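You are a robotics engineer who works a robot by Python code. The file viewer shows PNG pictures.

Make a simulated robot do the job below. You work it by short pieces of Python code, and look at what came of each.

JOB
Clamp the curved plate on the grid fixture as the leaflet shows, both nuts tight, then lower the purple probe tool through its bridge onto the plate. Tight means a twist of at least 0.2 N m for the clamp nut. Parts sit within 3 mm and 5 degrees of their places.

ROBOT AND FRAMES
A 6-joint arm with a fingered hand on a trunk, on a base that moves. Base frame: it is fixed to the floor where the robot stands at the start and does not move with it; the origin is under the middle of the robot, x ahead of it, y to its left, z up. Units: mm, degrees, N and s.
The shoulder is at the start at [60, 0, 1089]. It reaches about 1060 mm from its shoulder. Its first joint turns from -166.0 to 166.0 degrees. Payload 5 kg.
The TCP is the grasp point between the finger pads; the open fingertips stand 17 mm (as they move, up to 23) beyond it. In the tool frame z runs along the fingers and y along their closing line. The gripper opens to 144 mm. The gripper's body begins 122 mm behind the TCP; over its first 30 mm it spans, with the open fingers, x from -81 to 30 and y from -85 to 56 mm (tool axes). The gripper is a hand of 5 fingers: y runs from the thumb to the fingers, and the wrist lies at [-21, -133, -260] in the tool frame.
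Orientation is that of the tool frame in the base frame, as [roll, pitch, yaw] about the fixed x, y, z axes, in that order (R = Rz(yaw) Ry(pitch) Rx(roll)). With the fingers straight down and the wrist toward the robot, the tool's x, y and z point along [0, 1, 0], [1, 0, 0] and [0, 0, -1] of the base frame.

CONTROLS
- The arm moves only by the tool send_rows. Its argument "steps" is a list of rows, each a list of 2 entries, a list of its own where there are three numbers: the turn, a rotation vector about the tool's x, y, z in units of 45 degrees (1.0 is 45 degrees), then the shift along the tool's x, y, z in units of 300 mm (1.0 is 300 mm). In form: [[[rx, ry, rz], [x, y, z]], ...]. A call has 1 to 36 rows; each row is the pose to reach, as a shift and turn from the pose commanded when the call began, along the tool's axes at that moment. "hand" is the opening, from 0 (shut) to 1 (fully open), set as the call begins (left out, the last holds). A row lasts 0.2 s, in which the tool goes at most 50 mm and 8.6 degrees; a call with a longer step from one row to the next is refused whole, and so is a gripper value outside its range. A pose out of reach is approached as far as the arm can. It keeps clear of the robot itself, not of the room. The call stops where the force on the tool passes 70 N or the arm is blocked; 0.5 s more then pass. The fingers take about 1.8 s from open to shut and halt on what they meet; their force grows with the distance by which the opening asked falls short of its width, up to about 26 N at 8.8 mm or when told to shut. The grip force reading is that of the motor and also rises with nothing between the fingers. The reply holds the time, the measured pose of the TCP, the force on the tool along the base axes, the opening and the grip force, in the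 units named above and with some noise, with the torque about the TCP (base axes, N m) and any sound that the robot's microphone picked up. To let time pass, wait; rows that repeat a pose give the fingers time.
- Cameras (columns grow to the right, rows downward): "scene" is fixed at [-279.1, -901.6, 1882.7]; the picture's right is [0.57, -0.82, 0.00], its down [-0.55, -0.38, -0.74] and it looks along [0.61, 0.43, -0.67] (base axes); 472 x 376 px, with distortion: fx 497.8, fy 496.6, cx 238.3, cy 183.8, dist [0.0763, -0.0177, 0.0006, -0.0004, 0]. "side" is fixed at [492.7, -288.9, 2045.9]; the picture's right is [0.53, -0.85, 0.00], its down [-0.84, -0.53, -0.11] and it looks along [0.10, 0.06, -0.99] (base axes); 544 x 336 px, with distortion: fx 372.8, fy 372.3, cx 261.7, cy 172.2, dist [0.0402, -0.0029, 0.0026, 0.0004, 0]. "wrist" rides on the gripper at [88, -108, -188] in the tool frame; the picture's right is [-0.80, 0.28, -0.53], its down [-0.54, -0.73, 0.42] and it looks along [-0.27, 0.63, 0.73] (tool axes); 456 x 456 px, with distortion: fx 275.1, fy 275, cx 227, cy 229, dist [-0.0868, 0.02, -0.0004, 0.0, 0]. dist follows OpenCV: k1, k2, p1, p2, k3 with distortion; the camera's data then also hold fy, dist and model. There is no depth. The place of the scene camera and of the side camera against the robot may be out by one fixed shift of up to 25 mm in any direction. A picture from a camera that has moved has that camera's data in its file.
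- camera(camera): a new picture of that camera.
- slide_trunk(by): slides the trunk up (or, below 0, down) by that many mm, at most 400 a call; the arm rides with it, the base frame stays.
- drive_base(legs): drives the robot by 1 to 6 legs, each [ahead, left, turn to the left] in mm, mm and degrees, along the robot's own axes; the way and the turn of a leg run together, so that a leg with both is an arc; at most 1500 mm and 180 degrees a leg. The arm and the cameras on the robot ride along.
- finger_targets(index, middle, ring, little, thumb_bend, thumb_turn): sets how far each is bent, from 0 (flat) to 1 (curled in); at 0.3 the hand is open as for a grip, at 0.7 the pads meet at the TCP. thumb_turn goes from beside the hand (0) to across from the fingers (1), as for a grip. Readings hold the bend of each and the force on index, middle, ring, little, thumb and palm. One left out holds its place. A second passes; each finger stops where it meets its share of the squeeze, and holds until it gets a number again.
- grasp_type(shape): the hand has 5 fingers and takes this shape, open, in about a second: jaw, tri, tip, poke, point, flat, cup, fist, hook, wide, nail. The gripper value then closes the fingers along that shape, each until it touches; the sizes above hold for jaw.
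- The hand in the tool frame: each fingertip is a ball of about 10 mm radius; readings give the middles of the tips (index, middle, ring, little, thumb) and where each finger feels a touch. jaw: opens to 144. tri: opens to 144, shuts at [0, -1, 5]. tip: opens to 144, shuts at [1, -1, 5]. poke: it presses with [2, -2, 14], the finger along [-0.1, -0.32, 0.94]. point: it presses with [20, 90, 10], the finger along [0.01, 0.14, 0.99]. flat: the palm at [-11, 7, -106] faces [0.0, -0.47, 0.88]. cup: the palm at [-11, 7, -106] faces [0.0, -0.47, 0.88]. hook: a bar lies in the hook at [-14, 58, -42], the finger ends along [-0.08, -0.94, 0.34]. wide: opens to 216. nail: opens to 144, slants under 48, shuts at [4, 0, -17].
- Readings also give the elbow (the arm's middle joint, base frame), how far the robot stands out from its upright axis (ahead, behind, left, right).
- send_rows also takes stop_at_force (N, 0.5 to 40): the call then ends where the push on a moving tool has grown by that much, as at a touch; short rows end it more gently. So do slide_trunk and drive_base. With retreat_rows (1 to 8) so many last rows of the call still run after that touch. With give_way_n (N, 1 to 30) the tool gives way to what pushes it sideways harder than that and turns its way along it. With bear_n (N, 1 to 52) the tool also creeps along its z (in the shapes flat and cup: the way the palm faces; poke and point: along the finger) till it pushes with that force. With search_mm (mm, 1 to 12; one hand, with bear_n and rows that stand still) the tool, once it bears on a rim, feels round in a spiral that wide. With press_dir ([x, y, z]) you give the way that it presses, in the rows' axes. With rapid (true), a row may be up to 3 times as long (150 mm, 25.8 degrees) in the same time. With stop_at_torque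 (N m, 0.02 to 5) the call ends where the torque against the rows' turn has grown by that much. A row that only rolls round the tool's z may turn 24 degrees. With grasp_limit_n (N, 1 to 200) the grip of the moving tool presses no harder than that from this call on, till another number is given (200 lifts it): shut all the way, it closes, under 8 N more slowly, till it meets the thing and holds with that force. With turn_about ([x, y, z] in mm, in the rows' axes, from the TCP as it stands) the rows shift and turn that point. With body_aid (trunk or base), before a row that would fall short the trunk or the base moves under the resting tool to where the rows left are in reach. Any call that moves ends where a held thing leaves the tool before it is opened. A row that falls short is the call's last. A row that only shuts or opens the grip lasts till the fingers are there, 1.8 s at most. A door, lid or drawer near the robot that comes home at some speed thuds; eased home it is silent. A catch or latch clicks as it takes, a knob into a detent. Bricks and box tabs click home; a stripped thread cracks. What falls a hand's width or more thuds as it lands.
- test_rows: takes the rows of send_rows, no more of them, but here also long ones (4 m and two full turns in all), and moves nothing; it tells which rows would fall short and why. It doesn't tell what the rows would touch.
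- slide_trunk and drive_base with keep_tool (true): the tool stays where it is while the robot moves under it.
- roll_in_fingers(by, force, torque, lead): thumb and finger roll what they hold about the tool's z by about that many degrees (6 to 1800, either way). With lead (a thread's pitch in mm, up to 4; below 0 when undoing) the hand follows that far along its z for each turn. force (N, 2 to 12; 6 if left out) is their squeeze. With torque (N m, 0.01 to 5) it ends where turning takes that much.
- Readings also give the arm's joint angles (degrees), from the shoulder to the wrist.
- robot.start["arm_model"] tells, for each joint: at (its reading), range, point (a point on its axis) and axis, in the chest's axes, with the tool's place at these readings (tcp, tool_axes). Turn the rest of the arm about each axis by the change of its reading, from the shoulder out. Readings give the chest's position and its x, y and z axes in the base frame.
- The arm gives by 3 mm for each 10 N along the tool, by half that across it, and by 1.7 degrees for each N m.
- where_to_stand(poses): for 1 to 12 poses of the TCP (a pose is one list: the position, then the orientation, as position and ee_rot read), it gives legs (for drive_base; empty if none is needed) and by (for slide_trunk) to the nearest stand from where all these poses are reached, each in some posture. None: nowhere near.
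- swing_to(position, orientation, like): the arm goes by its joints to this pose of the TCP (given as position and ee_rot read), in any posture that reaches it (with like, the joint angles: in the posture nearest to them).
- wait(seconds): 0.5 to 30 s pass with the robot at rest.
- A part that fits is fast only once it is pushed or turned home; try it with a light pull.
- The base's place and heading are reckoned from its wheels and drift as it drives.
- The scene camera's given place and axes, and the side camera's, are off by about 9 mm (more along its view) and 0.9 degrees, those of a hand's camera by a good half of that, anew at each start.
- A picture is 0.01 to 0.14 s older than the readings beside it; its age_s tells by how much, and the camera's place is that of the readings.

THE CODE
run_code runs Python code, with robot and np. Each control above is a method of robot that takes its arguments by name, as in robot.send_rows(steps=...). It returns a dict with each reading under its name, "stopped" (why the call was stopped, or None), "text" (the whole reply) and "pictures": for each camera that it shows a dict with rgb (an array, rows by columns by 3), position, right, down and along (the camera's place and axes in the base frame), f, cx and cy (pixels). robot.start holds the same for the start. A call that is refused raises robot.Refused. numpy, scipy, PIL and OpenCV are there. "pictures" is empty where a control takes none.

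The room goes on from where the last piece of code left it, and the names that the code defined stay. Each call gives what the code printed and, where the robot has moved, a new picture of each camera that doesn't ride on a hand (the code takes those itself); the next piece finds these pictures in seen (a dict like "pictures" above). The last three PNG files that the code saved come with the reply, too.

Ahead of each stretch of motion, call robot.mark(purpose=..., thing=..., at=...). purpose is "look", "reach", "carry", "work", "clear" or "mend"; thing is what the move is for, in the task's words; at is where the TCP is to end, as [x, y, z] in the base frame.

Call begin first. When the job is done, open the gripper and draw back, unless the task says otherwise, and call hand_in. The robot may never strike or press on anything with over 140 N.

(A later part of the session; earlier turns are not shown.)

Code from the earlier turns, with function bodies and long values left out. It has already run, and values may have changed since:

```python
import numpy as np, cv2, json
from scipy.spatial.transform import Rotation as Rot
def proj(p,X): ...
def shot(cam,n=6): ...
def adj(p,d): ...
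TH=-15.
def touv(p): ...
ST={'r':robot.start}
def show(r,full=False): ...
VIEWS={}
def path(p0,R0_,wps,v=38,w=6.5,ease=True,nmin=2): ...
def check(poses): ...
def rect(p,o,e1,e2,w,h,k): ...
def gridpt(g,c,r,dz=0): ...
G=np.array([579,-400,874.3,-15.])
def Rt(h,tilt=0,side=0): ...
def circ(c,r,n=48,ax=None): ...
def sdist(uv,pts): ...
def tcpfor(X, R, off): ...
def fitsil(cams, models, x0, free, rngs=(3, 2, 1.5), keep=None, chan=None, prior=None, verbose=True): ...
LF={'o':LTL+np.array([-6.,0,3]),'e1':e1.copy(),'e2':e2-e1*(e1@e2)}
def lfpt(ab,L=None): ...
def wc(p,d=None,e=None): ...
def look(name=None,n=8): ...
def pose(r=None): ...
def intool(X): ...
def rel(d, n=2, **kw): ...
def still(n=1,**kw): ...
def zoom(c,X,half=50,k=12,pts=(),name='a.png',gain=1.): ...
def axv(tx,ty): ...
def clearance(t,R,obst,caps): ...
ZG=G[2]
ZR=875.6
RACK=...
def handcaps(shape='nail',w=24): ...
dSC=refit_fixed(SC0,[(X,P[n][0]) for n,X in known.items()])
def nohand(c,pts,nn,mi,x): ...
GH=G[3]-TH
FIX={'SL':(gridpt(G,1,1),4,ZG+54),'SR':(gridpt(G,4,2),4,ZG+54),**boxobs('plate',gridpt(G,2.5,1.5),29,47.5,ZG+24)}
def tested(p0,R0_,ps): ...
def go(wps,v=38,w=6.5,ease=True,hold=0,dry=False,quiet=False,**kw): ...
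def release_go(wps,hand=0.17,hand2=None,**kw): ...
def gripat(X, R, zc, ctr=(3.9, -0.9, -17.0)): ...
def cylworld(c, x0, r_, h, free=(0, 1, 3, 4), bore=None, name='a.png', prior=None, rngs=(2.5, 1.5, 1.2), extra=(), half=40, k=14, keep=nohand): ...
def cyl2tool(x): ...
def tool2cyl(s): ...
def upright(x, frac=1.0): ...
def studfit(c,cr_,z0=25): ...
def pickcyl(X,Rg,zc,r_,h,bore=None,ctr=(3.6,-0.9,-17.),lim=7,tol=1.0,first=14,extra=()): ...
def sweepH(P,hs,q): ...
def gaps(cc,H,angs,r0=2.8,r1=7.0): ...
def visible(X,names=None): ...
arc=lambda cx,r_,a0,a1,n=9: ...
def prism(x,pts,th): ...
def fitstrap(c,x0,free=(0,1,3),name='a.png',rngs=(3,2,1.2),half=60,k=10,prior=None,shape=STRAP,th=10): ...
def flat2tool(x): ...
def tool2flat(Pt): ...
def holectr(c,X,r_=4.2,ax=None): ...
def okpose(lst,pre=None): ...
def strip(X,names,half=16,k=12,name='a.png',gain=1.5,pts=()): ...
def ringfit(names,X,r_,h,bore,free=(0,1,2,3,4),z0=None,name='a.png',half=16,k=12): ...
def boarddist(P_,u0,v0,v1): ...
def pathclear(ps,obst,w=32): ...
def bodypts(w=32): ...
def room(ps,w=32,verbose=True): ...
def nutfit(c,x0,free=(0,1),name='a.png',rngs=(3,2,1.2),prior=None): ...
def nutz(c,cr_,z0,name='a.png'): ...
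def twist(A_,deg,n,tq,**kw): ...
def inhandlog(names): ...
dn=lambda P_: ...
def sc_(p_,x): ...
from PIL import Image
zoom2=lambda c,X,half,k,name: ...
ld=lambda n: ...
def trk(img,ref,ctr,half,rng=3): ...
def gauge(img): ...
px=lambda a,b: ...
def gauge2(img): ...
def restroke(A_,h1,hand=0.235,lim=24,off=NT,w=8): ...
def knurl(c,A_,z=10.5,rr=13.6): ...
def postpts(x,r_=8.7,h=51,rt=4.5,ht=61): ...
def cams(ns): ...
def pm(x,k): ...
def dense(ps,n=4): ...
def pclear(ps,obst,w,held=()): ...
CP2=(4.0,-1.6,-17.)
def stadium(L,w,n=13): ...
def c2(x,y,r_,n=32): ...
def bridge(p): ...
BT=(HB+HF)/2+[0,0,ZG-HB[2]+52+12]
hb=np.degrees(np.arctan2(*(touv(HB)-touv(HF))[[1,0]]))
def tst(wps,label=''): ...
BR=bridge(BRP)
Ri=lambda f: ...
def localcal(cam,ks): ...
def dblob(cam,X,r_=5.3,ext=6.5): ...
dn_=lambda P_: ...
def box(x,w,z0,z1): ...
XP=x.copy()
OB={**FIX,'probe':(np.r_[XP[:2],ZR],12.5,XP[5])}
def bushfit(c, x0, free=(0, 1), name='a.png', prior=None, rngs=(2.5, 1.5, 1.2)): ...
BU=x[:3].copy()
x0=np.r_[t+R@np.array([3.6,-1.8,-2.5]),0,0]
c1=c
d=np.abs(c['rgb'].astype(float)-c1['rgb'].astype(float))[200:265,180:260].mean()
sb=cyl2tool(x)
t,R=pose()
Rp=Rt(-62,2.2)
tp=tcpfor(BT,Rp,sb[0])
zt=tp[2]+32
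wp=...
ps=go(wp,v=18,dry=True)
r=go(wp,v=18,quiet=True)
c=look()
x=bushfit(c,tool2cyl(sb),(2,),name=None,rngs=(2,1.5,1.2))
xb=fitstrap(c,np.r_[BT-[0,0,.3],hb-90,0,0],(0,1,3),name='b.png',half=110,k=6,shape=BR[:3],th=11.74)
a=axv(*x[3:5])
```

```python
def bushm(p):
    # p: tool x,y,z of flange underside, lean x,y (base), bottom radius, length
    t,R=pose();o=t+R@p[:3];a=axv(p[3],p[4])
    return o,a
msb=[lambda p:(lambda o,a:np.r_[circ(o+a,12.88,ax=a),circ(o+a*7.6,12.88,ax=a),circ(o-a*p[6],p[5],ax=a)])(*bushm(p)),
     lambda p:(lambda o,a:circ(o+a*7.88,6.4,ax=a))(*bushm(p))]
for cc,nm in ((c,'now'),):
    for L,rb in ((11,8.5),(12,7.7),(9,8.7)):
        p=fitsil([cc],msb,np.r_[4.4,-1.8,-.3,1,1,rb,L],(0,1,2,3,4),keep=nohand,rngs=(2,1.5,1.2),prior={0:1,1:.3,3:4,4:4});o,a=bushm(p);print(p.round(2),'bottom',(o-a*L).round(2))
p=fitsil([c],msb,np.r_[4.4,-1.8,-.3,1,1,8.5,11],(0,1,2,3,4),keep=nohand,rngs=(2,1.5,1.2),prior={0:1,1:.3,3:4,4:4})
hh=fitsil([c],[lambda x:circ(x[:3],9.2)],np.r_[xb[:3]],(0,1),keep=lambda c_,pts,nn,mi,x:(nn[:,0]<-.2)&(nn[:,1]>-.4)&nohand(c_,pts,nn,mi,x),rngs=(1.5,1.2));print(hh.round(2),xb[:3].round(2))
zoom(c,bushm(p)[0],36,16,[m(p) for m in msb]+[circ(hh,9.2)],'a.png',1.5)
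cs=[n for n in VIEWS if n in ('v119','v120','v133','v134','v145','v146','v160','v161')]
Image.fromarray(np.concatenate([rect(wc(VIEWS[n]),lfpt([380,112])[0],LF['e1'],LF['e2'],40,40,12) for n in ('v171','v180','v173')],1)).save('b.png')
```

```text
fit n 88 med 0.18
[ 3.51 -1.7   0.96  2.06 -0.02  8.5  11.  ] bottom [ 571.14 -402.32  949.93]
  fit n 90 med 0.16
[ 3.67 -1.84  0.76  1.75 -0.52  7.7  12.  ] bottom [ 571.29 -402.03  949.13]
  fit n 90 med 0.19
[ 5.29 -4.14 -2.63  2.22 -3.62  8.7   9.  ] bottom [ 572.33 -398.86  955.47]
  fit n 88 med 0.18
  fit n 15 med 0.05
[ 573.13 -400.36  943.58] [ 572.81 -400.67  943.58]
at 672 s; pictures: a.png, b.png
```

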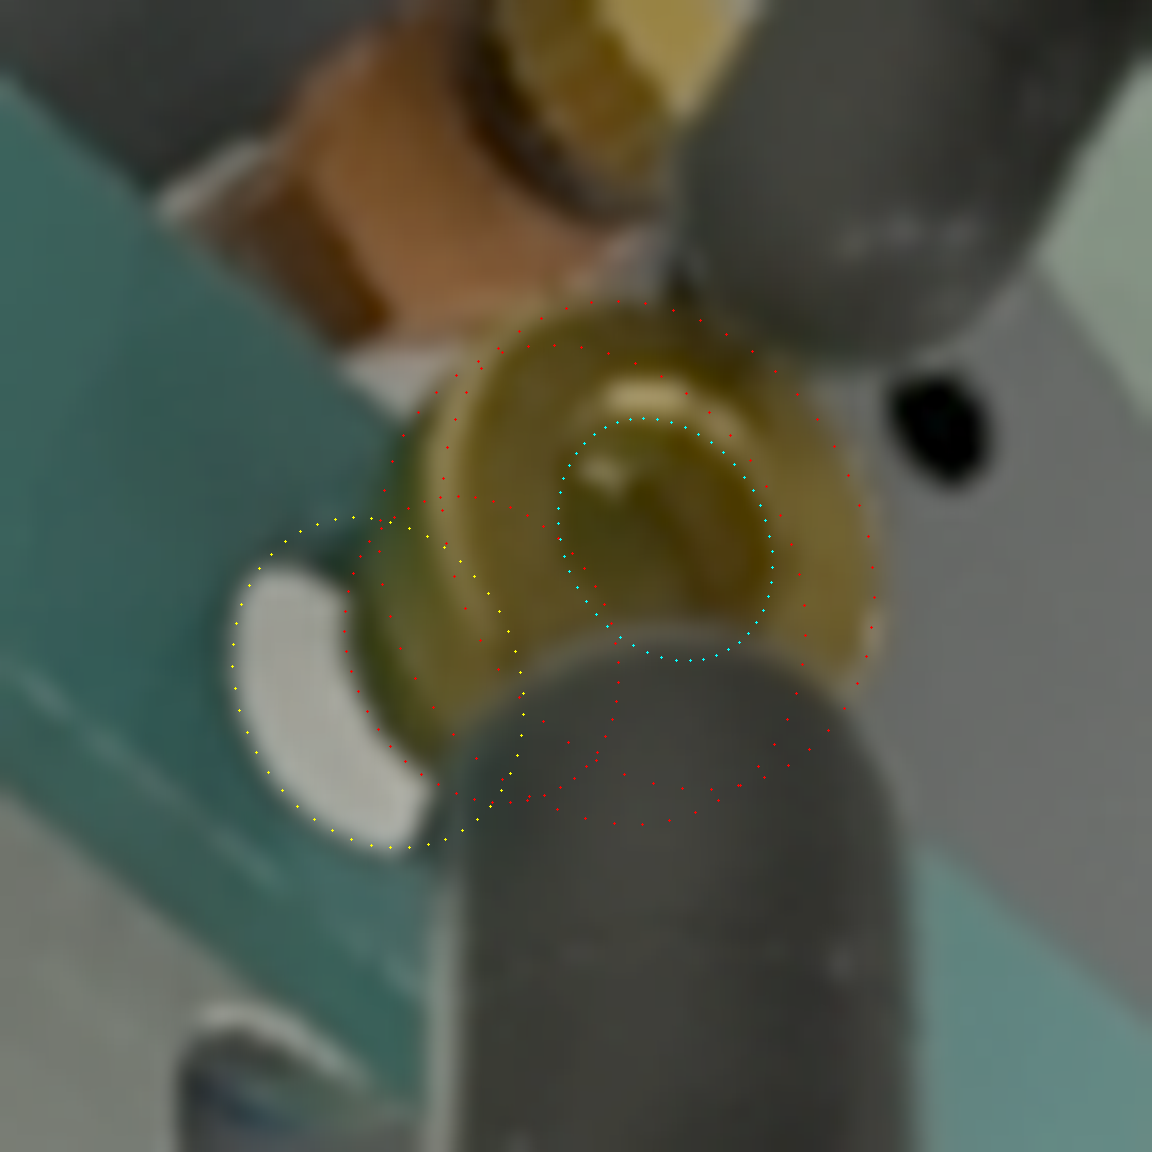

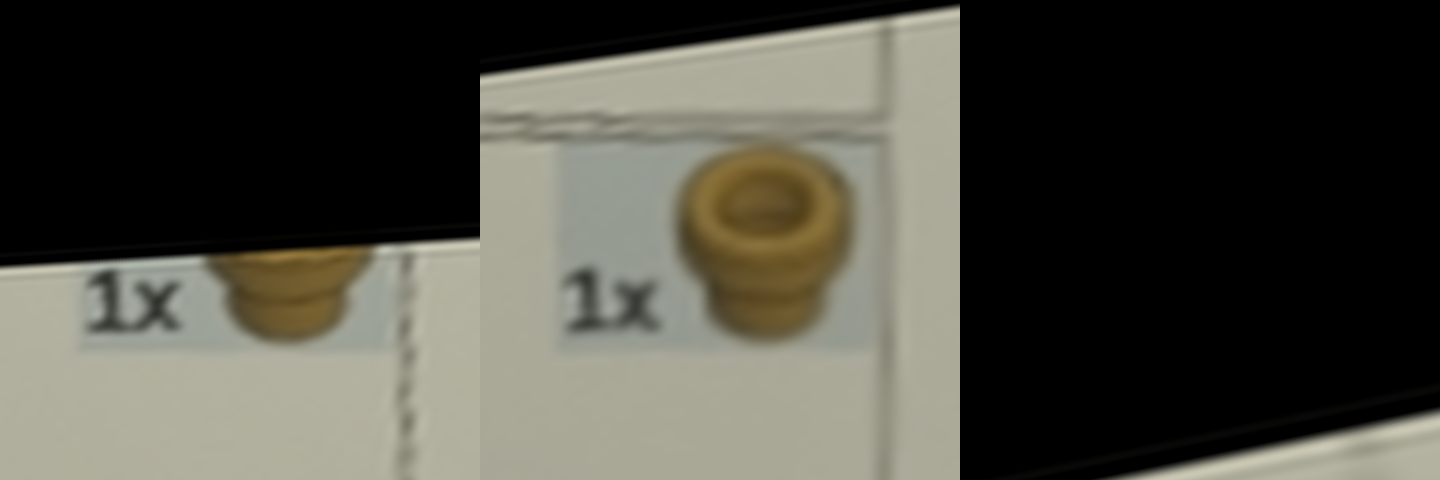

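```python
t,R=pose();sb=(np.array([4.1,-2.3,-.3]),R.T@axv(1.8,0))
bot=t+R@(sb[0]-12*sb[1]);HC=np.r_[(hh[:2]+xb[:2])/2,xb[2]];print(bot.round(2),HC.round(2))
tp=t+(HC-[0,0,12]-bot)
r=go([(tp+[0,0,14.5],R,1.8),(tp+[0,0,-1.5],R,2.4)],ease=False,stop_at_force=2.5,quiet=True)
c=look();x=tool2cyl(sb);print('flange over bridge',(x[2]-xb[2]).round(2),r['fingertips'])
x=bushfit(c,np.r_[HC[:2],x[2],0,0],(2,),name='a.png',rngs=(2,1.5,1.2));print('flange over bridge',(x[2]-xb[2]).round(2))
```

```text
[ 571.59 -401.56  950.18] [ 572.97 -400.51  943.58]
t 675.2 pos [568.4, -404.7, 942.8] rot [177.9, -0.3, 13.1] F [-1.2, -0.9, 1.3] T [-0.01, -0.02, 0.03] w 16.4 gf 6.2 stop stopped in row 10: the force on the tool changed by as much as was asked; the commanded pose now lies on the row's line, as far along as the tool got
    finger forces: [6.1, 0.0, 0.0, 0.1, 5.9, 0.0]
    touch: [[3.0, 10.6, -6.6], -, -, -, [4.0, -15.4, -7.9]]
    joints allow a turn about the tool's z of: [170.0, -30.0]
    stopped in row 10: the force on the tool changed by as much as was asked; the commanded pose now lies on the row's line, as far along as the tool got
v181 lm 15 holes 8 e [0.45 0.38 0.21 0.02 0.05 0.07] med 0.45 tcp [ 569.2 -404.4  942.9] [177.98  -0.25  13.2 ]
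flange over bridge -0.47 [[4.5, 17.1, -16.4], [-12.0, -4.2, -82.9], [-35.1, -6.3, -92.7], [-52.2, -8.6, -100.2], [1.4, -21.4, -18.2]]
  fit n 70 med 0.17
  bush [ 572.97 -400.51  944.05    0.      0.  ] in tool [ 4.61 -2.89 -1.26]
flange over bridge 0.47
at 675 s; pictures: scene, side, a.png
```

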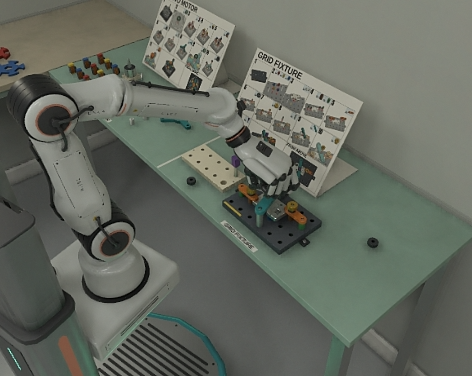

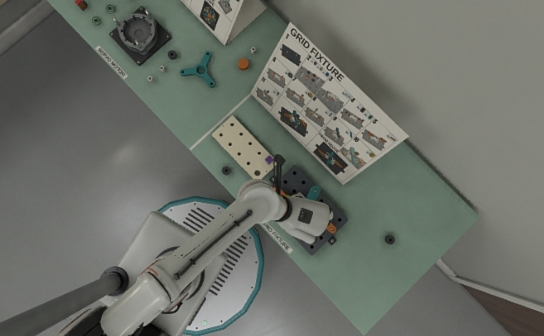

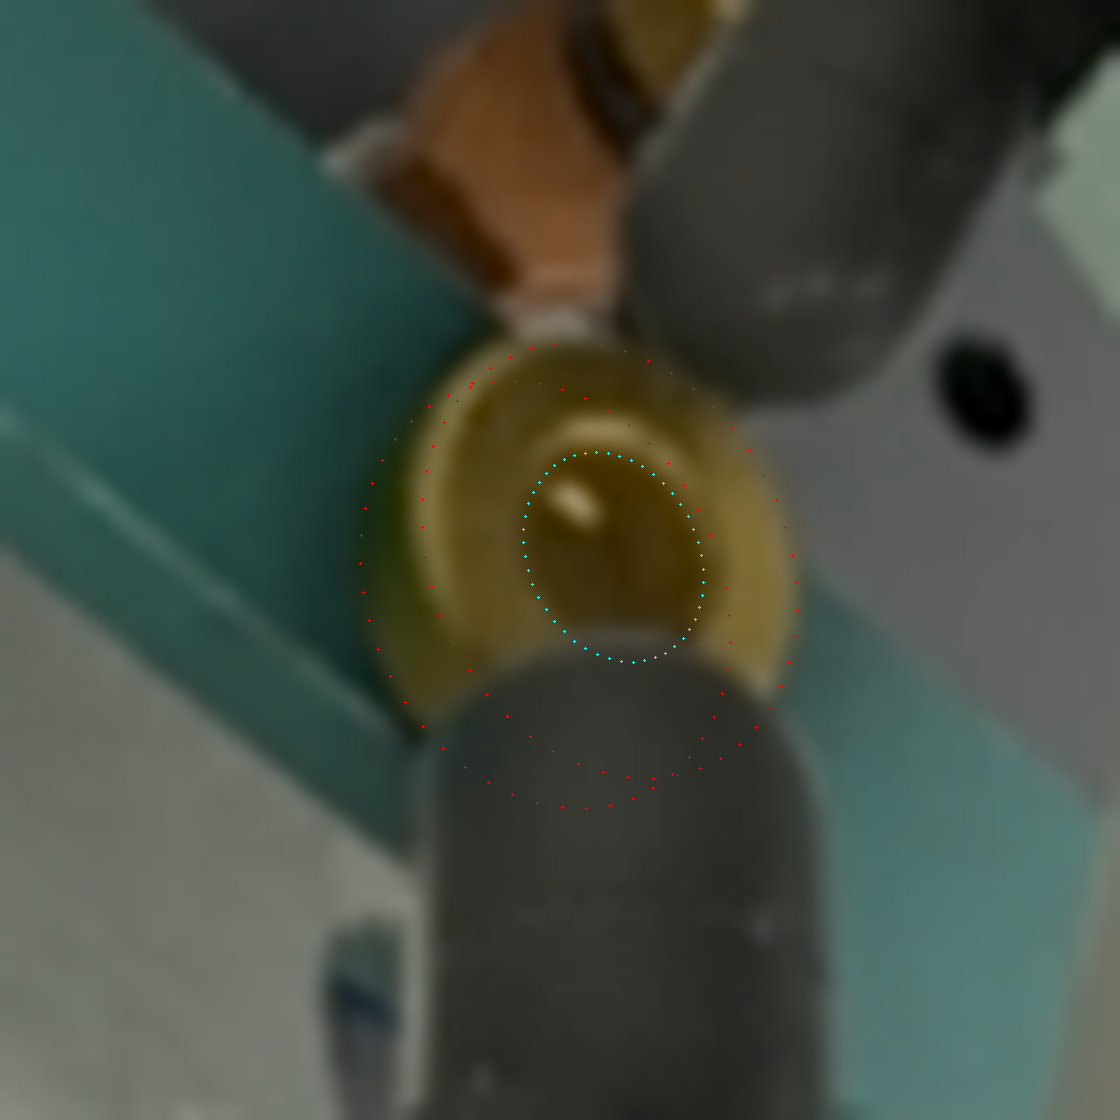

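```python
FIX['bush']=(HC,13,951.6);RACK.pop('bush')
PZ=937.
Rg=Rt(-90+XP[2],2.3);PC=np.r_[XP[:2],PZ];tf=tcpfor(PC,Rg,CP2);t,R=pose()
wp=[(t+[0,0,20],R,16),(t*.7+tf*.3+[0,0,40],Rt(-70,2.3)),(t*.2+tf*.8+[0,0,50],Rt(-87,2.3)),(tf+[0,0,40],Rg),(tf+[0,0,28],Rg,16)]
ps=go(wp,v=32,dry=True);pathclear(dense(ps)[6:],{**OB,**FIX},33);room(ps+[(tf,Rg)],33)
print(clearance(tf,Rg,{k:v for k,v in FIX.items() if k in('nL','stL9','stL5','br9')},handcaps('nail',33)))
Rq=Rt(-90,2.3);tq=tcpfor(np.r_[HC[:2],979],Rq,CP2)
print(check(ps+path(tf,Rg,[(tf+[0,0,110],Rg),(tq+[0,0,70],Rq),(tq,Rq)]))[2].round().astype(int)[::3])
ST['thing']='brass bush';ST['next']='purple probe tool'
r=release_go(wp,hand=0.225,v=32)
c=look()
x=fitsil([c],[lambda x:box(x,*XP[3:])],XP[:3],(0,1,2),keep=nohand,rngs=(3,2,1.2));print(touv(np.r_[x[:2],0]).round(2),x[2].round(2),intool(np.r_[x[:2],PZ]).round(2))
zoom(c,PC-[0,0,20],60,10,[box(x,*XP[3:]),circ(np.r_[x[:2],ZR],5.9)],'a.png',1.3)
s=adj(shot('scene'),dSC);zoom2(s,gridpt(G,2.5,1.5,40),50,12,'b.png')
```

```text
rows 10 ikerr 0.0 maxdq 11 minJ2 -15.0 minJ6 59.0 maxJ4 131.0 qend [-10.   7.   0. 109. -67. 101.  94.]
[('probe', 11.4), ('bush', 15.0), ('br4', 21.5), ('br5', 22.6)]
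leaf1 118.0 row 10 -3.0 leaf2 298.0 row 10 -3.0 wall 272.6 -3.0
{'stL5': 58.0, 'stL9': 42.8, 'nL': 61.8, 'br9': 88.6}
[[ 17 -14   0 131 -60  59  70]
 [  7 -11   0 124 -65  76  75]
 [ -6   2   0 111 -68 100  88]
 [-10   7   0 109 -67 101  94]
 [-10   4   0 104 -71 110  85]
 [ -6   0   0 105 -72 111  80]
 [ 11  -7   0 112 -69  97  74]
 [ 13  -5   0 119 -67  87  82]]
rows 10 ikerr 0.0 maxdq 11 minJ2 -15.0 minJ6 59.0 maxJ4 131.0 qend [-10.   7.   0. 109. -67. 101.  94.]
t 676.9 pos [568.6, -404.6, 942.5] rot [178.0, -0.4, 13.1] F [-0.3, -0.6, -0.7] T [-0.01, -0.01, 0.0] w 31.6 gf 0.1 stop None
    mean force: [-0.07, -0.02, 0.55]
    finger forces: [0.0, 0.1, 0.0, 0.0, 0.1, 0.1]
    joints allow a turn about the tool's z of: [170.0, -30.0]
t 679.7 pos [638.0, -233.7, 948.0] rot [177.7, -0.2, -15.0] F [0.7, 0.0, 0.4] T [0.03, 0.0, -0.01] w 32.0 gf 0.0 stop None
    finger forces: [0.0, 0.1, 0.0, 0.1, 0.0, 0.1]
    joints allow a turn about the tool's z of: [120.0, -90.0]
v182 lm 37 holes 4 e [ 0.53  0.42  0.07  0.02  0.07 -0.01] med 0.17 tcp [ 638.3 -232.9  947.8] [177.65  -0.1  -15.01]
  fit n 87 med 0.24
[680.3 -58.1   0. ] 0.1 [ 3.46 -2.15 10.76]
at 680 s; pictures: scene, side, a.png, b.png
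```

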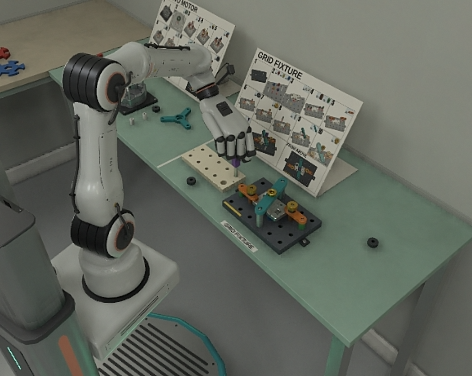

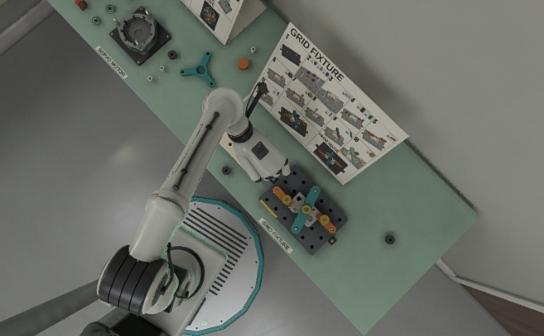

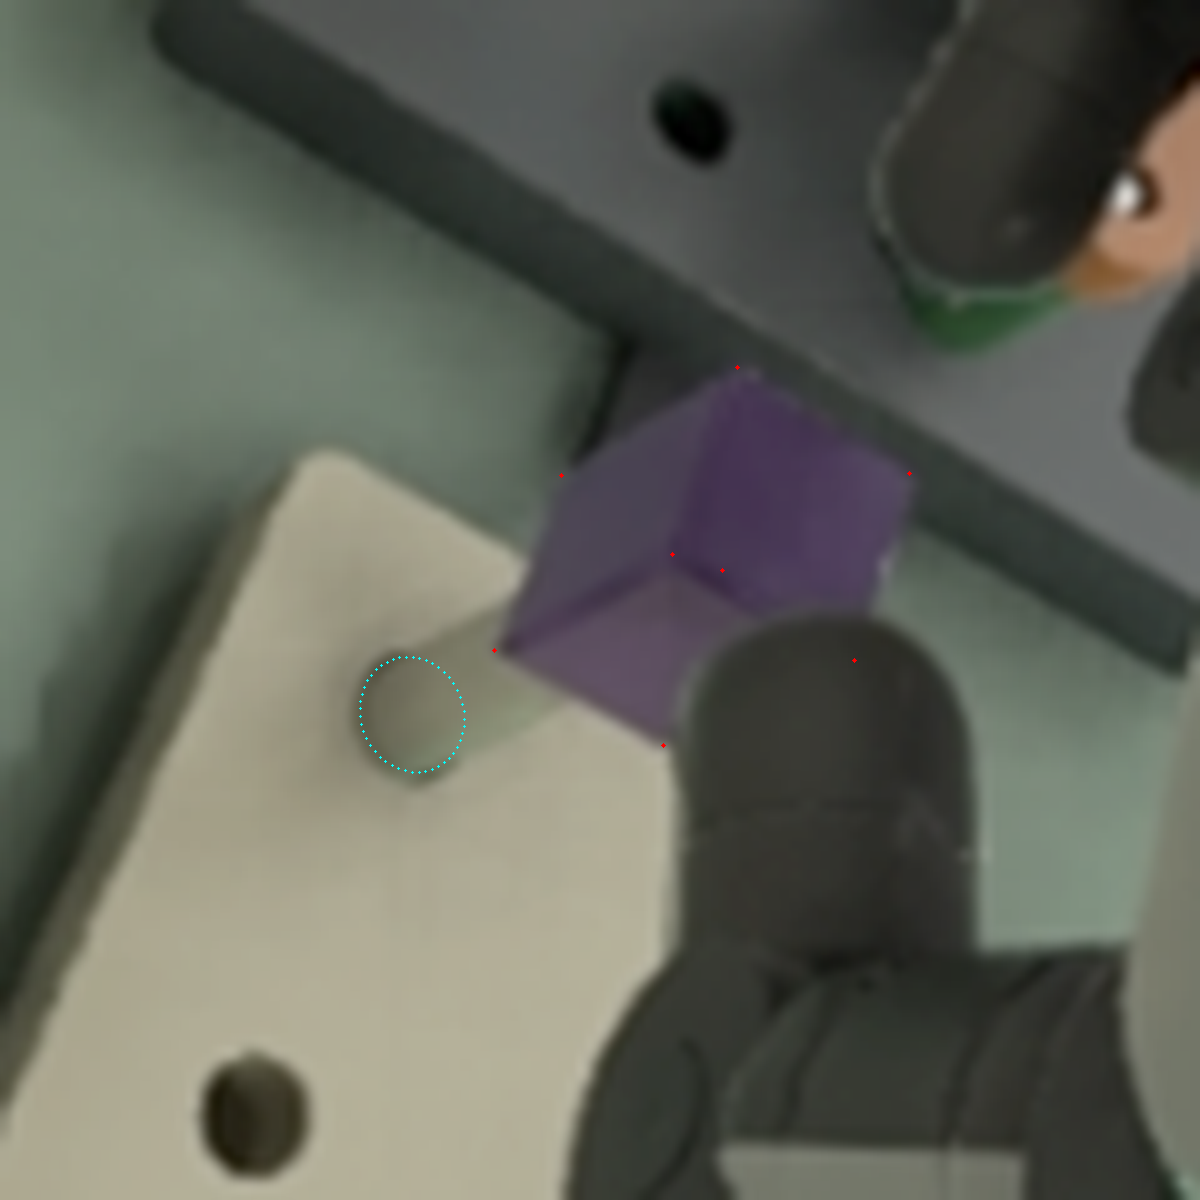

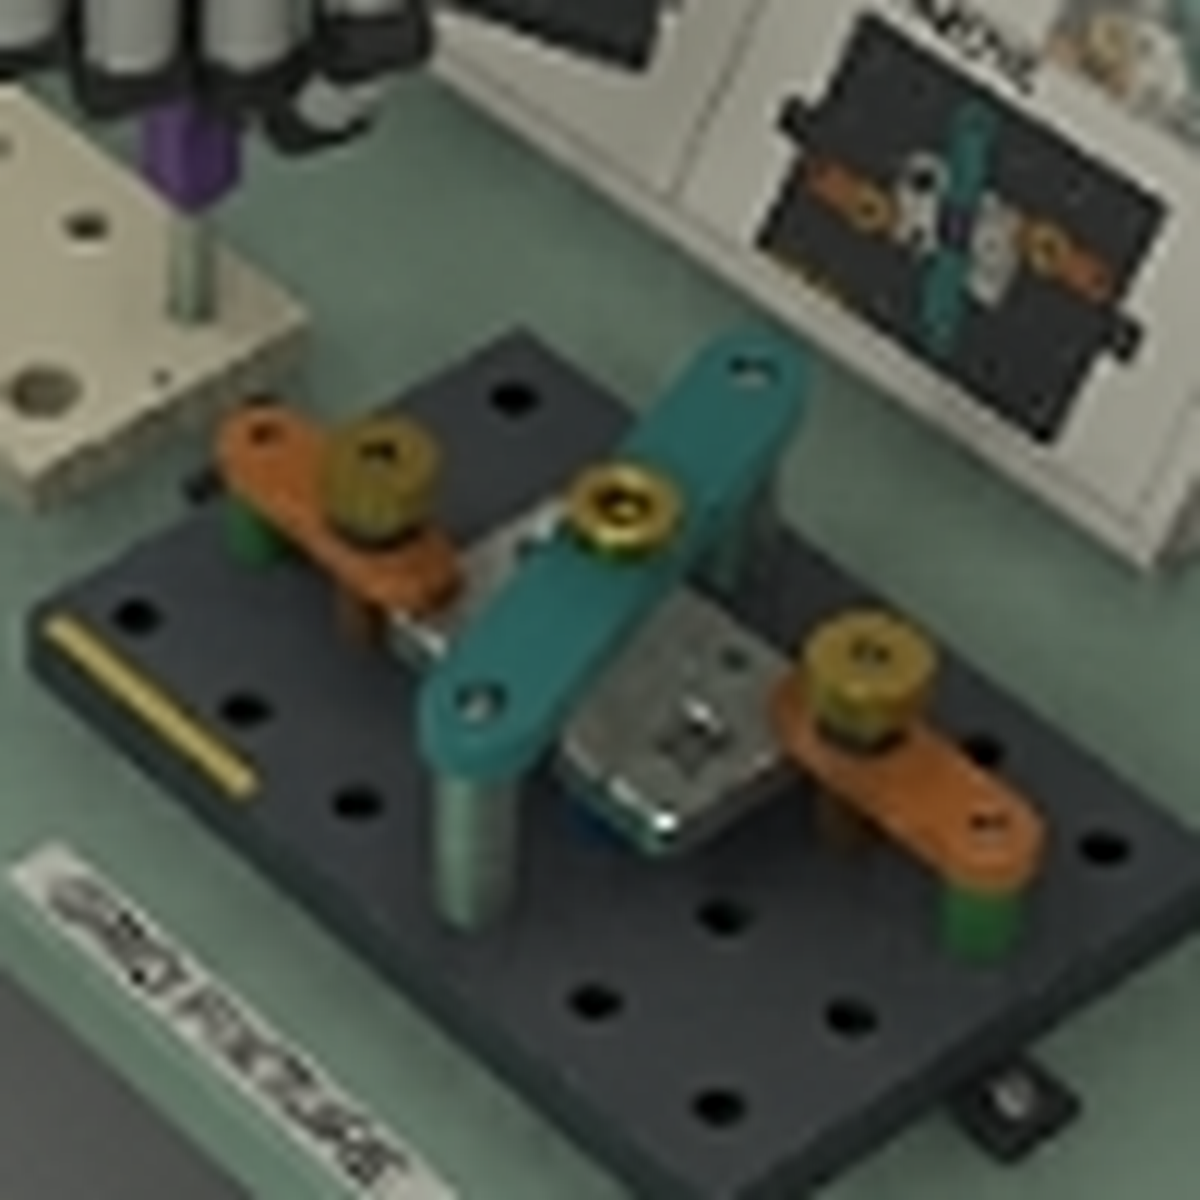

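```python
tf=tcpfor(PC,Rg,(3.7,-1.5,-17))
r=go([(tf+[0,0,18],Rg,6),(tf,Rg,4.5)],ease=False,stop_at_force=2.5,quiet=True)
c=look();o=intool(PC);print(o.round(2))
assert r['stopped'] is None
t,R=pose();d=o-np.array((3.7,-1.5,-17));d[2]=0
if np.abs(d).max()>1.1: r=rel(R@d,2,hand=0,grasp_limit_n=9)
r=still(1,hand=0,grasp_limit_n=9)
c=look();print(r['fingertips'])
HL=XP[5]-XP[4]
def probem(x,L=53.5,rs=5.9):
    # x: centre of the head's underside, lean x,y, yaw
    a=axv(x[3],x[4]);h=np.radians(TH+x[5]);e1=np.array([np.cos(h),np.sin(h),0]);e1-=a*(a@e1);e1/=np.linalg.norm(e1);e2=np.cross(a,e1);w=XP[3]
    hd=np.array([x[:3]+i*w*e1+j*w*e2+a*z for z in (0,HL) for i,j in ((1,1),(1,-1),(-1,-1),(-1,1))])
    return hd,np.r_[circ(x[:3],rs,ax=a),circ(x[:3]-a*L,rs,ax=a)]
def probefit(c,x0,free,L=53.5,name='a.png',prior=None,rngs=(2,1.5,1.2),rs=5.9,tipok=True):
    def keep(c_,pts,nn,mi,x):
        k=nohand(c_,pts,nn,mi,x);hd,sh=probem(x,L,rs)
        if mi==1:
            k&=sdist(proj(c_,hd),pts)>1.5
            if not tipok: k&=np.linalg.norm(pts-proj(c_,x[:3]-axv(x[3],x[4])*L)[0],axis=1)>8
        return k
    x=fitsil([c],[lambda x:probem(x,L,rs)[0],lambda x:probem(x,L,rs)[1]],x0,free,keep=keep,rngs=rngs,prior=prior);print('  probe',x.round(2),'in tool',intool(x[:3]).round(2))
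    if name: zoom(c,x[:3]-[0,0,15],60,10,list(probem(x,L,rs)),name,1.3)
    return x
x=probefit(c,np.r_[XP[:2],XP[4],0,0,XP[2]],(0,1,3,4,5),L=41.5,tipok=False)
spb=cyl2tool(x);print(spb)
```

```text
t 681.3 pos [636.4, -236.8, 918.8] rot [177.6, -0.1, -14.5] F [0.1, -0.1, -0.1] T [-0.03, -0.05, 0.02] w 32.0 gf 0.2 stop None
    finger forces: [0.1, 0.0, 0.0, 0.0, 0.1, 0.0]
    joints allow a turn about the tool's z of: [120.0, -80.0]
v183 lm 31 holes 3 e [1.59 1.35 0.77 0.02 0.   0.03] med 0.18 tcp [ 638.6 -234.3  919.9] [177.58  -0.06 -14.47]
[  2.89  -2.15 -17.16]
t 682.8 pos [636.2, -236.8, 918.9] rot [177.6, -0.1, -14.5] F [0.5, 1.2, -0.3] T [-0.01, 0.02, 0.02] w 14.0 gf 8.6 stop None
    mean force: [-0.32, 0.13, 0.02]
    finger forces: [7.9, 0.1, 0.0, 0.0, 8.0, 0.0]
    touch: [[4.0, 7.4, -16.1], -, -, -, [3.1, -12.1, -17.4]]
    joints allow a turn about the tool's z of: [120.0, -80.0]
v184 lm 32 holes 4 e [1.39 1.23 0.21 0.02 0.02 0.01] med 0.24 tcp [ 638.2 -234.4  919.5] [177.58  -0.04 -14.49]
[[3.9, 14.9, -16.5], [-11.8, -5.6, -75.6], [-35.2, -9.9, -85.9], [-51.2, -10.5, -94.3], [3.3, -20.7, -17.7]]
  fit n 80 med 0.19
  probe [ 641.97 -232.89  917.1    -0.28   -0.65    3.42] in tool [ 3.23 -2.49  2.28]
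(array([ 3.23375203, -2.49440198,  2.27808856]), array([-0.00120391,  0.05439919, -0.99851854]))
at 683 s; pictures: scene, side, a.png
```

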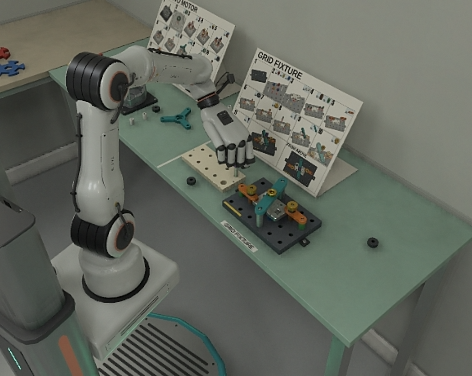

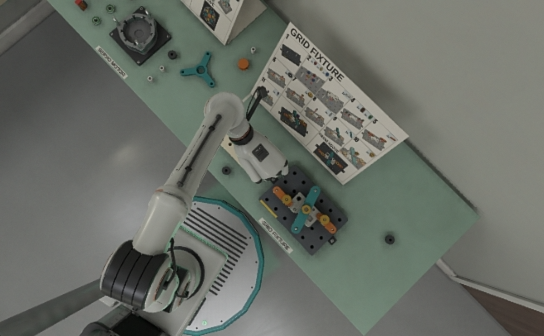

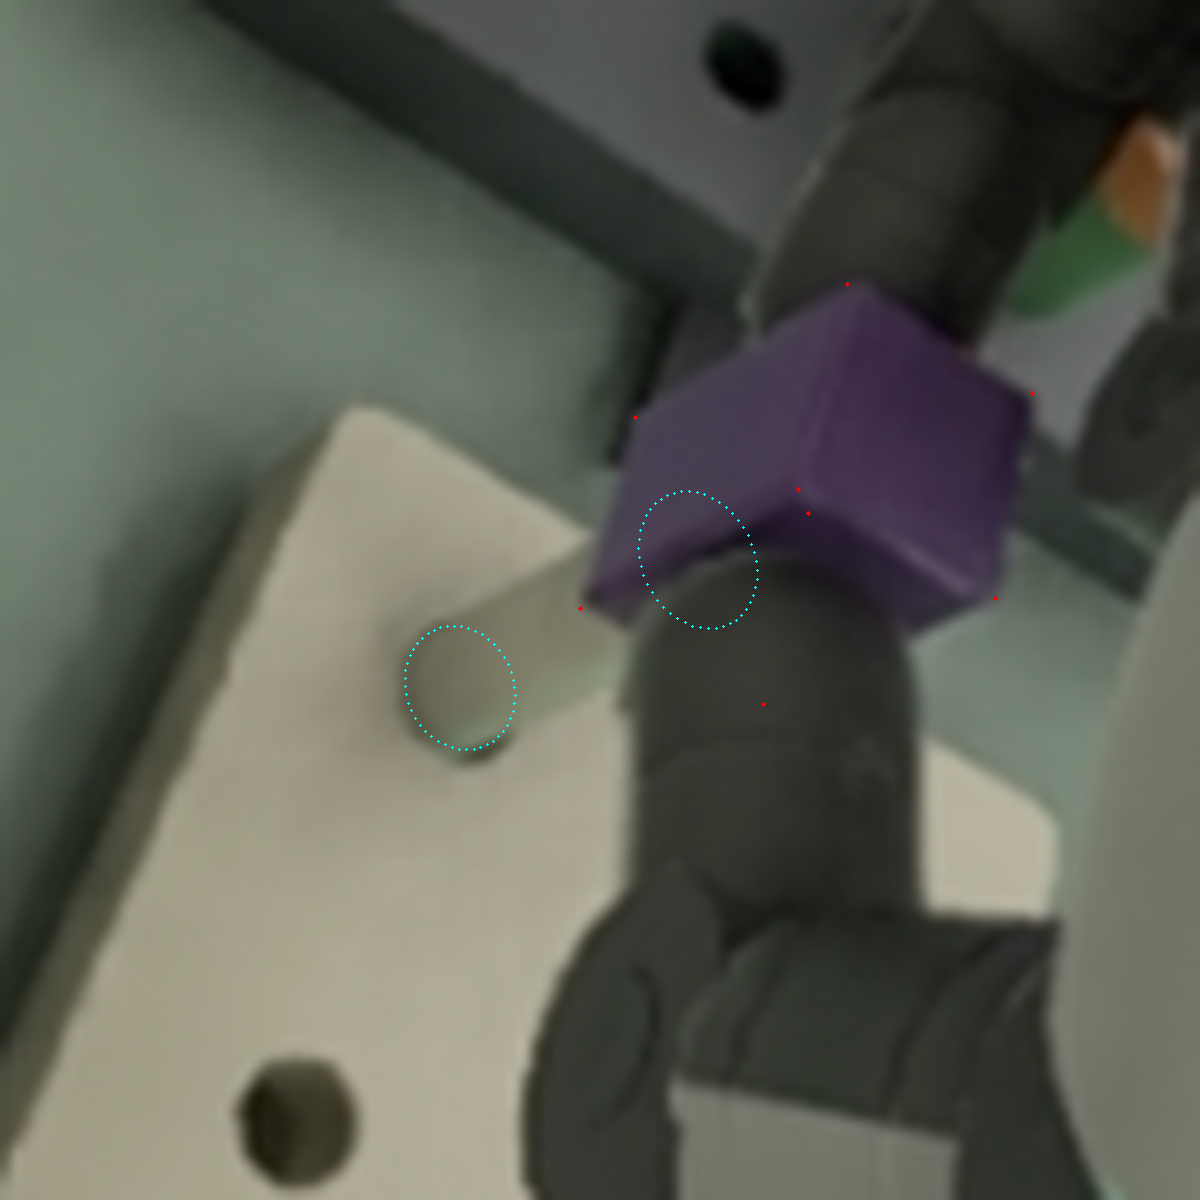

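```python
t,R=pose();yaw_in=x[5]-(Rot.from_matrix(R).as_euler('xyz',degrees=True)[2]-75)
BTOP=np.r_[HC[:2],951.6];Rq=Rt(GH-yaw_in+1.5,3.0);print(yaw_in)
tq=tcpfor(BTOP+[0,0,57.5],Rq,spb[0]);zt=tq[2]+16
wp=[(t+[0,0,22],R,6),(np.r_[(t*.93+tq*.07)[:2],t[2]+70],R,24),(np.r_[(t*.55+tq*.45)[:2],zt-2],Rq),(np.r_[(t*.12+tq*.88)[:2],zt],Rq),(tq+[0,0,7],Rq,10)]
ps=go(wp,v=26,dry=True);pclear(ps,{k:v for k,v in {**OB,**FIX}.items() if k!='probe'},14,[((3.2,-2.5,2),(3.3,-5,54),6)]);room(ps,14)
robot.mark(purpose='carry',thing='purple probe tool',at=list(map(float,tq-[0,0,50])))
r=go(wp,v=26,quiet=True)
c=look();print(r['fingertips'])
x=np.r_[tool2cyl(spb),yaw_in+Rot.from_matrix(pose()[1]).as_euler('xyz',degrees=True)[2]-75]
x=probefit(c,x,(0,1,3,4,5),L=50,tipok=False,name=None,rngs=(3,2,1.2))
zoom(c,x[:3]-[0,0,30],50,13,list(probem(x,53.5))+[circ(BTOP,6.3),circ(BTOP,12.9)],'a.png',1.4);zoom(c,x[:3]-[0,0,30],50,13,[],'b.png',1.4)
```

```text
92.90487936477307
rows 16 ikerr 0.0 maxdq 4 minJ2 -6.0 minJ6 95.0 maxJ4 114.0 qend [ 12.  -6.   0. 114. -69.  95.  76.]
[('bush', 6.7), ('br4', 14.4), ('br5', 14.4), ('br6', 15.5), ('br3', 15.8)]
leaf1 117.0 row 0 -3.0 leaf2 298.0 row 0 -3.0 wall 272.3 -3.0
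t 686.3 pos [569.7, -403.1, 1019.9] rot [177.2, -0.1, -16.2] F [0.4, -0.2, -1.0] T [-0.02, 0.0, -0.06] w 13.7 gf 9.5 stop None
    finger forces: [8.2, 0.0, 0.0, 0.0, 8.2, 0.0]
    touch: [[4.3, 7.9, -16.5], -, -, -, [2.8, -12.2, -17.1]]
    joints allow a turn about the tool's z of: [150.0, -190.0]
v185 lm 1 holes 8 e [-1.16  0.31 -0.29  0.05  0.1   0.08] med 0.52 tcp [ 569.  -402.  1019.1] [177.13   0.05 -16.12]
[[3.9, 14.9, -16.5], [-11.9, -2.7, -84.4], [-35.3, -7.4, -92.8], [-53.3, -7.7, -100.5], [3.3, -20.7, -17.7]]
  fit n 90 med 0.08
  probe [ 572.64 -400.59 1016.71   -0.15   -0.31   -0.77] in tool [ 3.09 -2.5   2.28]
at 686 s; pictures: scene, side, a.png, b.png
```

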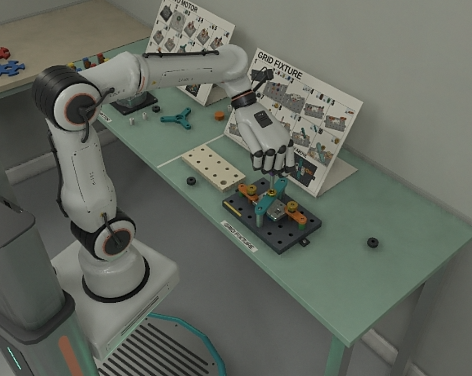

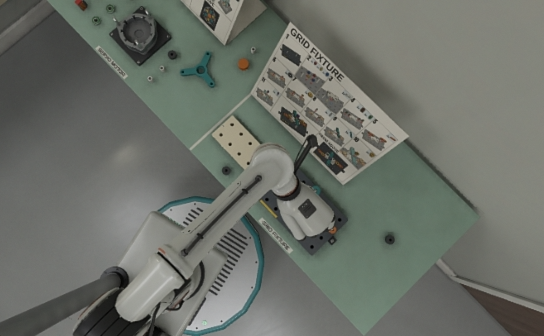

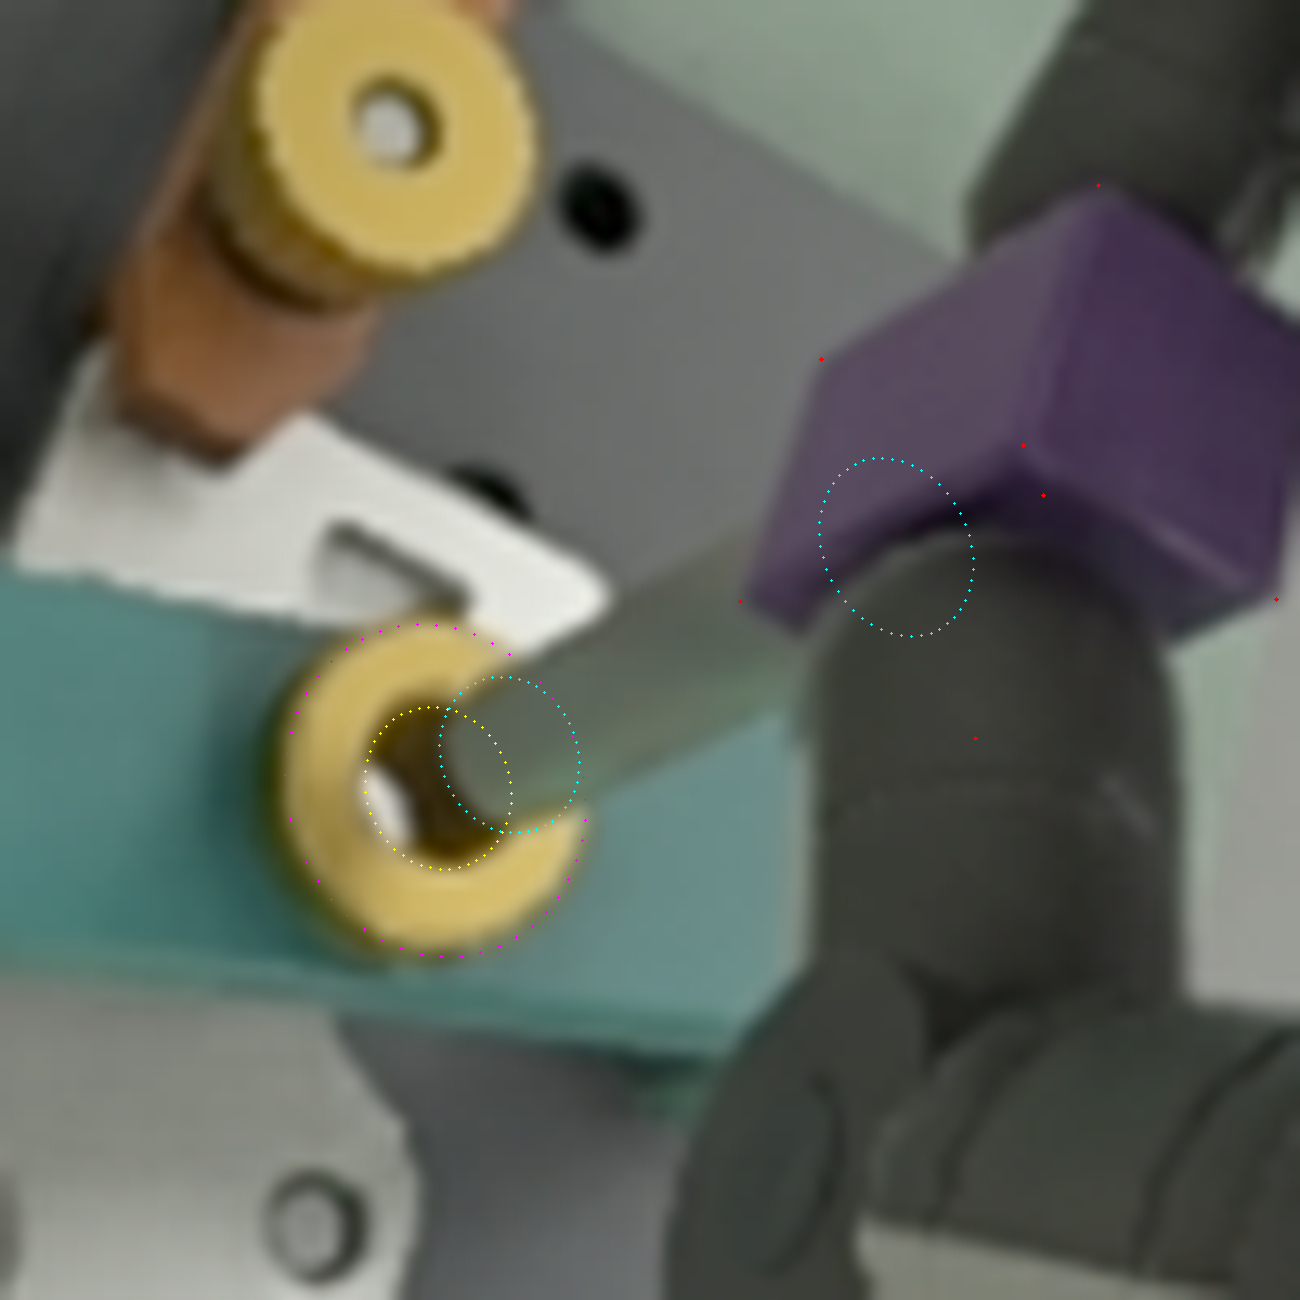

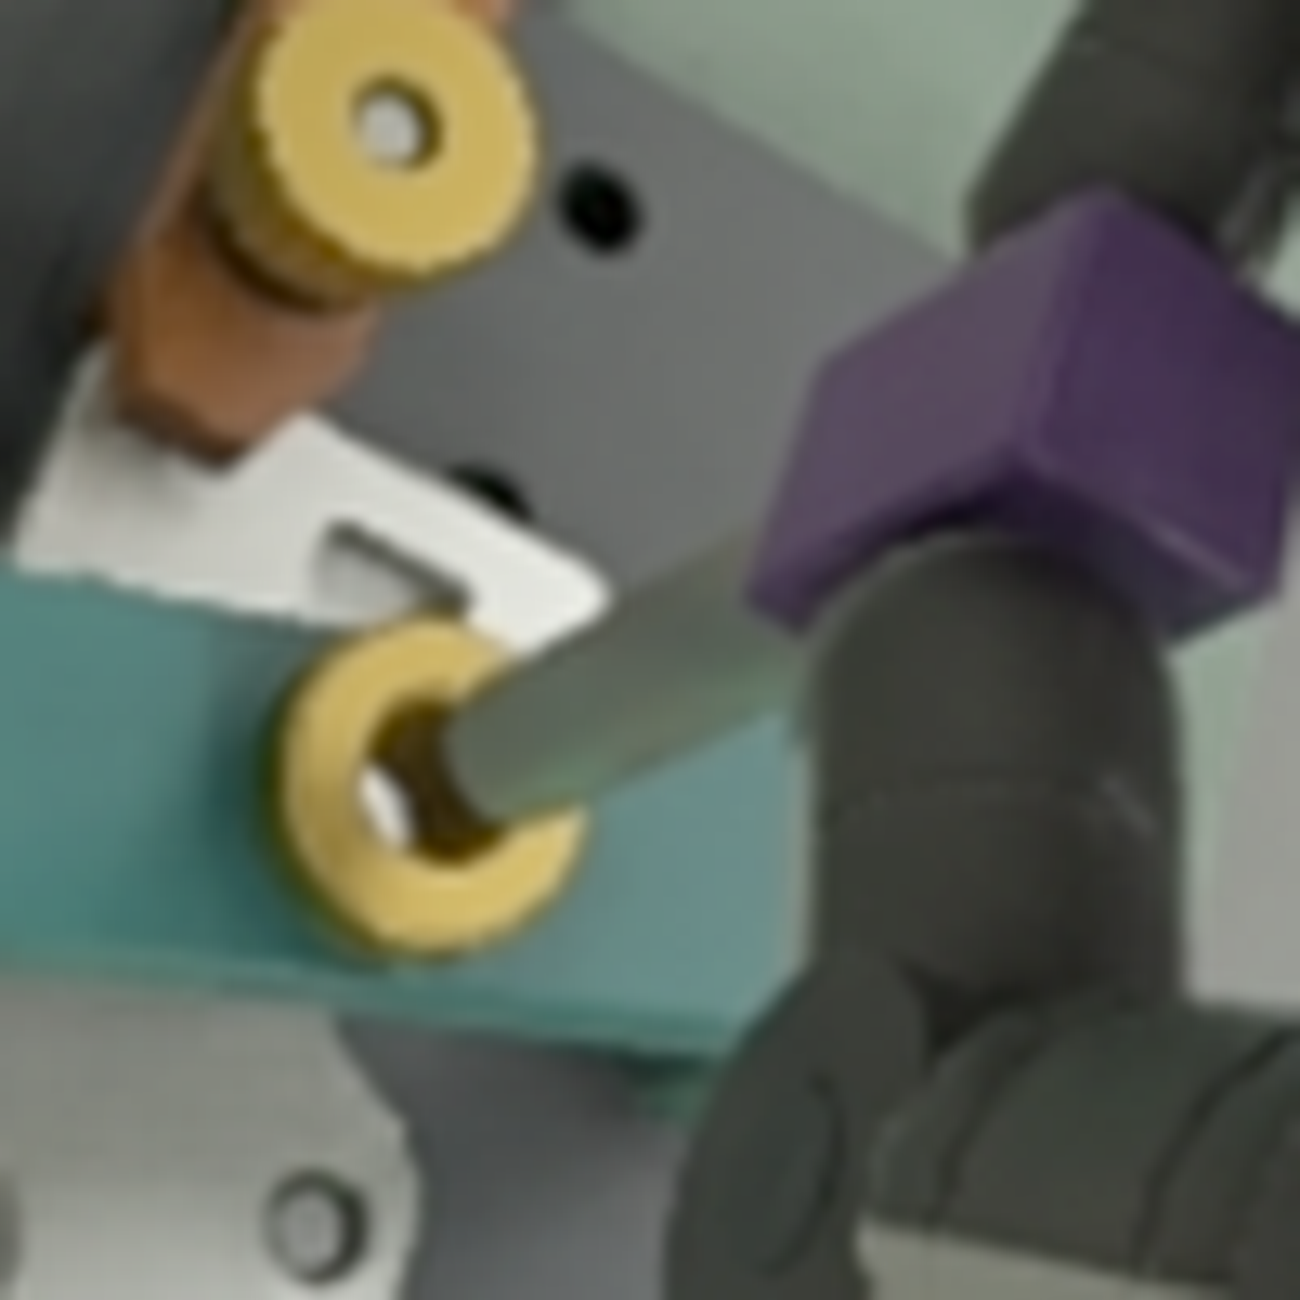

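```python
shp=probem(x,53.5)[1]
kb=lambda c_,pts,nn,mi,x_:sdist(proj(c_,shp),pts)>1.5
bb=fitsil([c],[lambda y:circ(y[:3],y[3]),lambda y:circ(y[:3]-[0,0,.5],y[4])],np.r_[BTOP,6.5,12.8],(0,1,3,4),keep=kb,rngs=(1.5,1.2));print(bb.round(2),BTOP)
sp3=cyl2tool(x);t,R=pose();tip=t+R@(sp3[0]-53.7*sp3[1]);print(tip.round(2))
PTOP=np.r_[(bb[:2]*.7+BTOP[:2]*.3),ZG+24.2]
tq=t+PTOP-tip
r=go([(tq+[0,0,51],R,3),(tq+[0,0,42],R,2.5),(tq+[0,0,5],R,4.5),(tq+[0,0,-2],R,2)],ease=False,stop_at_force=3,quiet=True)
c=look();x=np.r_[tool2cyl(sp3),x[5]];print('tip over plate',(x[2]-53.7-PTOP[2]).round(2),r['fingertips'])
x=probefit(c,x,(0,1,3,4,5),L=1,tipok=False,name='a.png')
s=adj(shot('scene'),dSC);zoom2(s,gridpt(G,2.5,1.5,40),50,12,'b.png')
```

```text
fit n 85 med 0.12
[ 573.16 -401.01  951.6     6.42   12.74] [ 572.96677841 -400.51398746  951.6       ]
[ 572.78 -400.3   963.01]
t 690.5 pos [568.7, -402.9, 959.7] rot [177.0, -0.1, -16.2] F [-0.9, -0.2, -0.2] T [0.01, -0.03, 0.02] w 12.9 gf 9.0 stop stopped in row 18: the force on the tool changed by as much as was asked; the commanded pose now lies on the row's line, as far along as the tool got
    finger forces: [6.9, 0.0, 0.0, 0.0, 7.2, 0.1]
    touch: [[-0.6, 7.2, -10.2], -, -, -, [-1.5, -12.0, -7.7]]
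    joints allow a turn about the tool's z of: [140.0, -60.0]
    stopped in row 18: the force on the tool changed by as much as was asked; the commanded pose now lies on the row's line, as far along as the tool got
v186 lm 2 holes 6 e [ 0.31 -0.31  0.02  0.04  0.04  0.05] med 0.56 tcp [ 569.9 -403.1  960.2] [177.     0.02 -16.13]
tip over plate 0.03 [[3.9, 15.0, -16.4], [-11.9, -2.7, -84.4], [-36.1, -6.6, -92.7], [-51.7, -8.0, -99.6], [2.9, -19.8, -17.9]]
  fit n 55 med 0.14
  probe [ 573.64 -401.33  957.82   -1.47   -1.49   -4.13] in tool [ 3.11 -2.81  2.26]
at 690 s; pictures: scene, side, a.png, b.png
```

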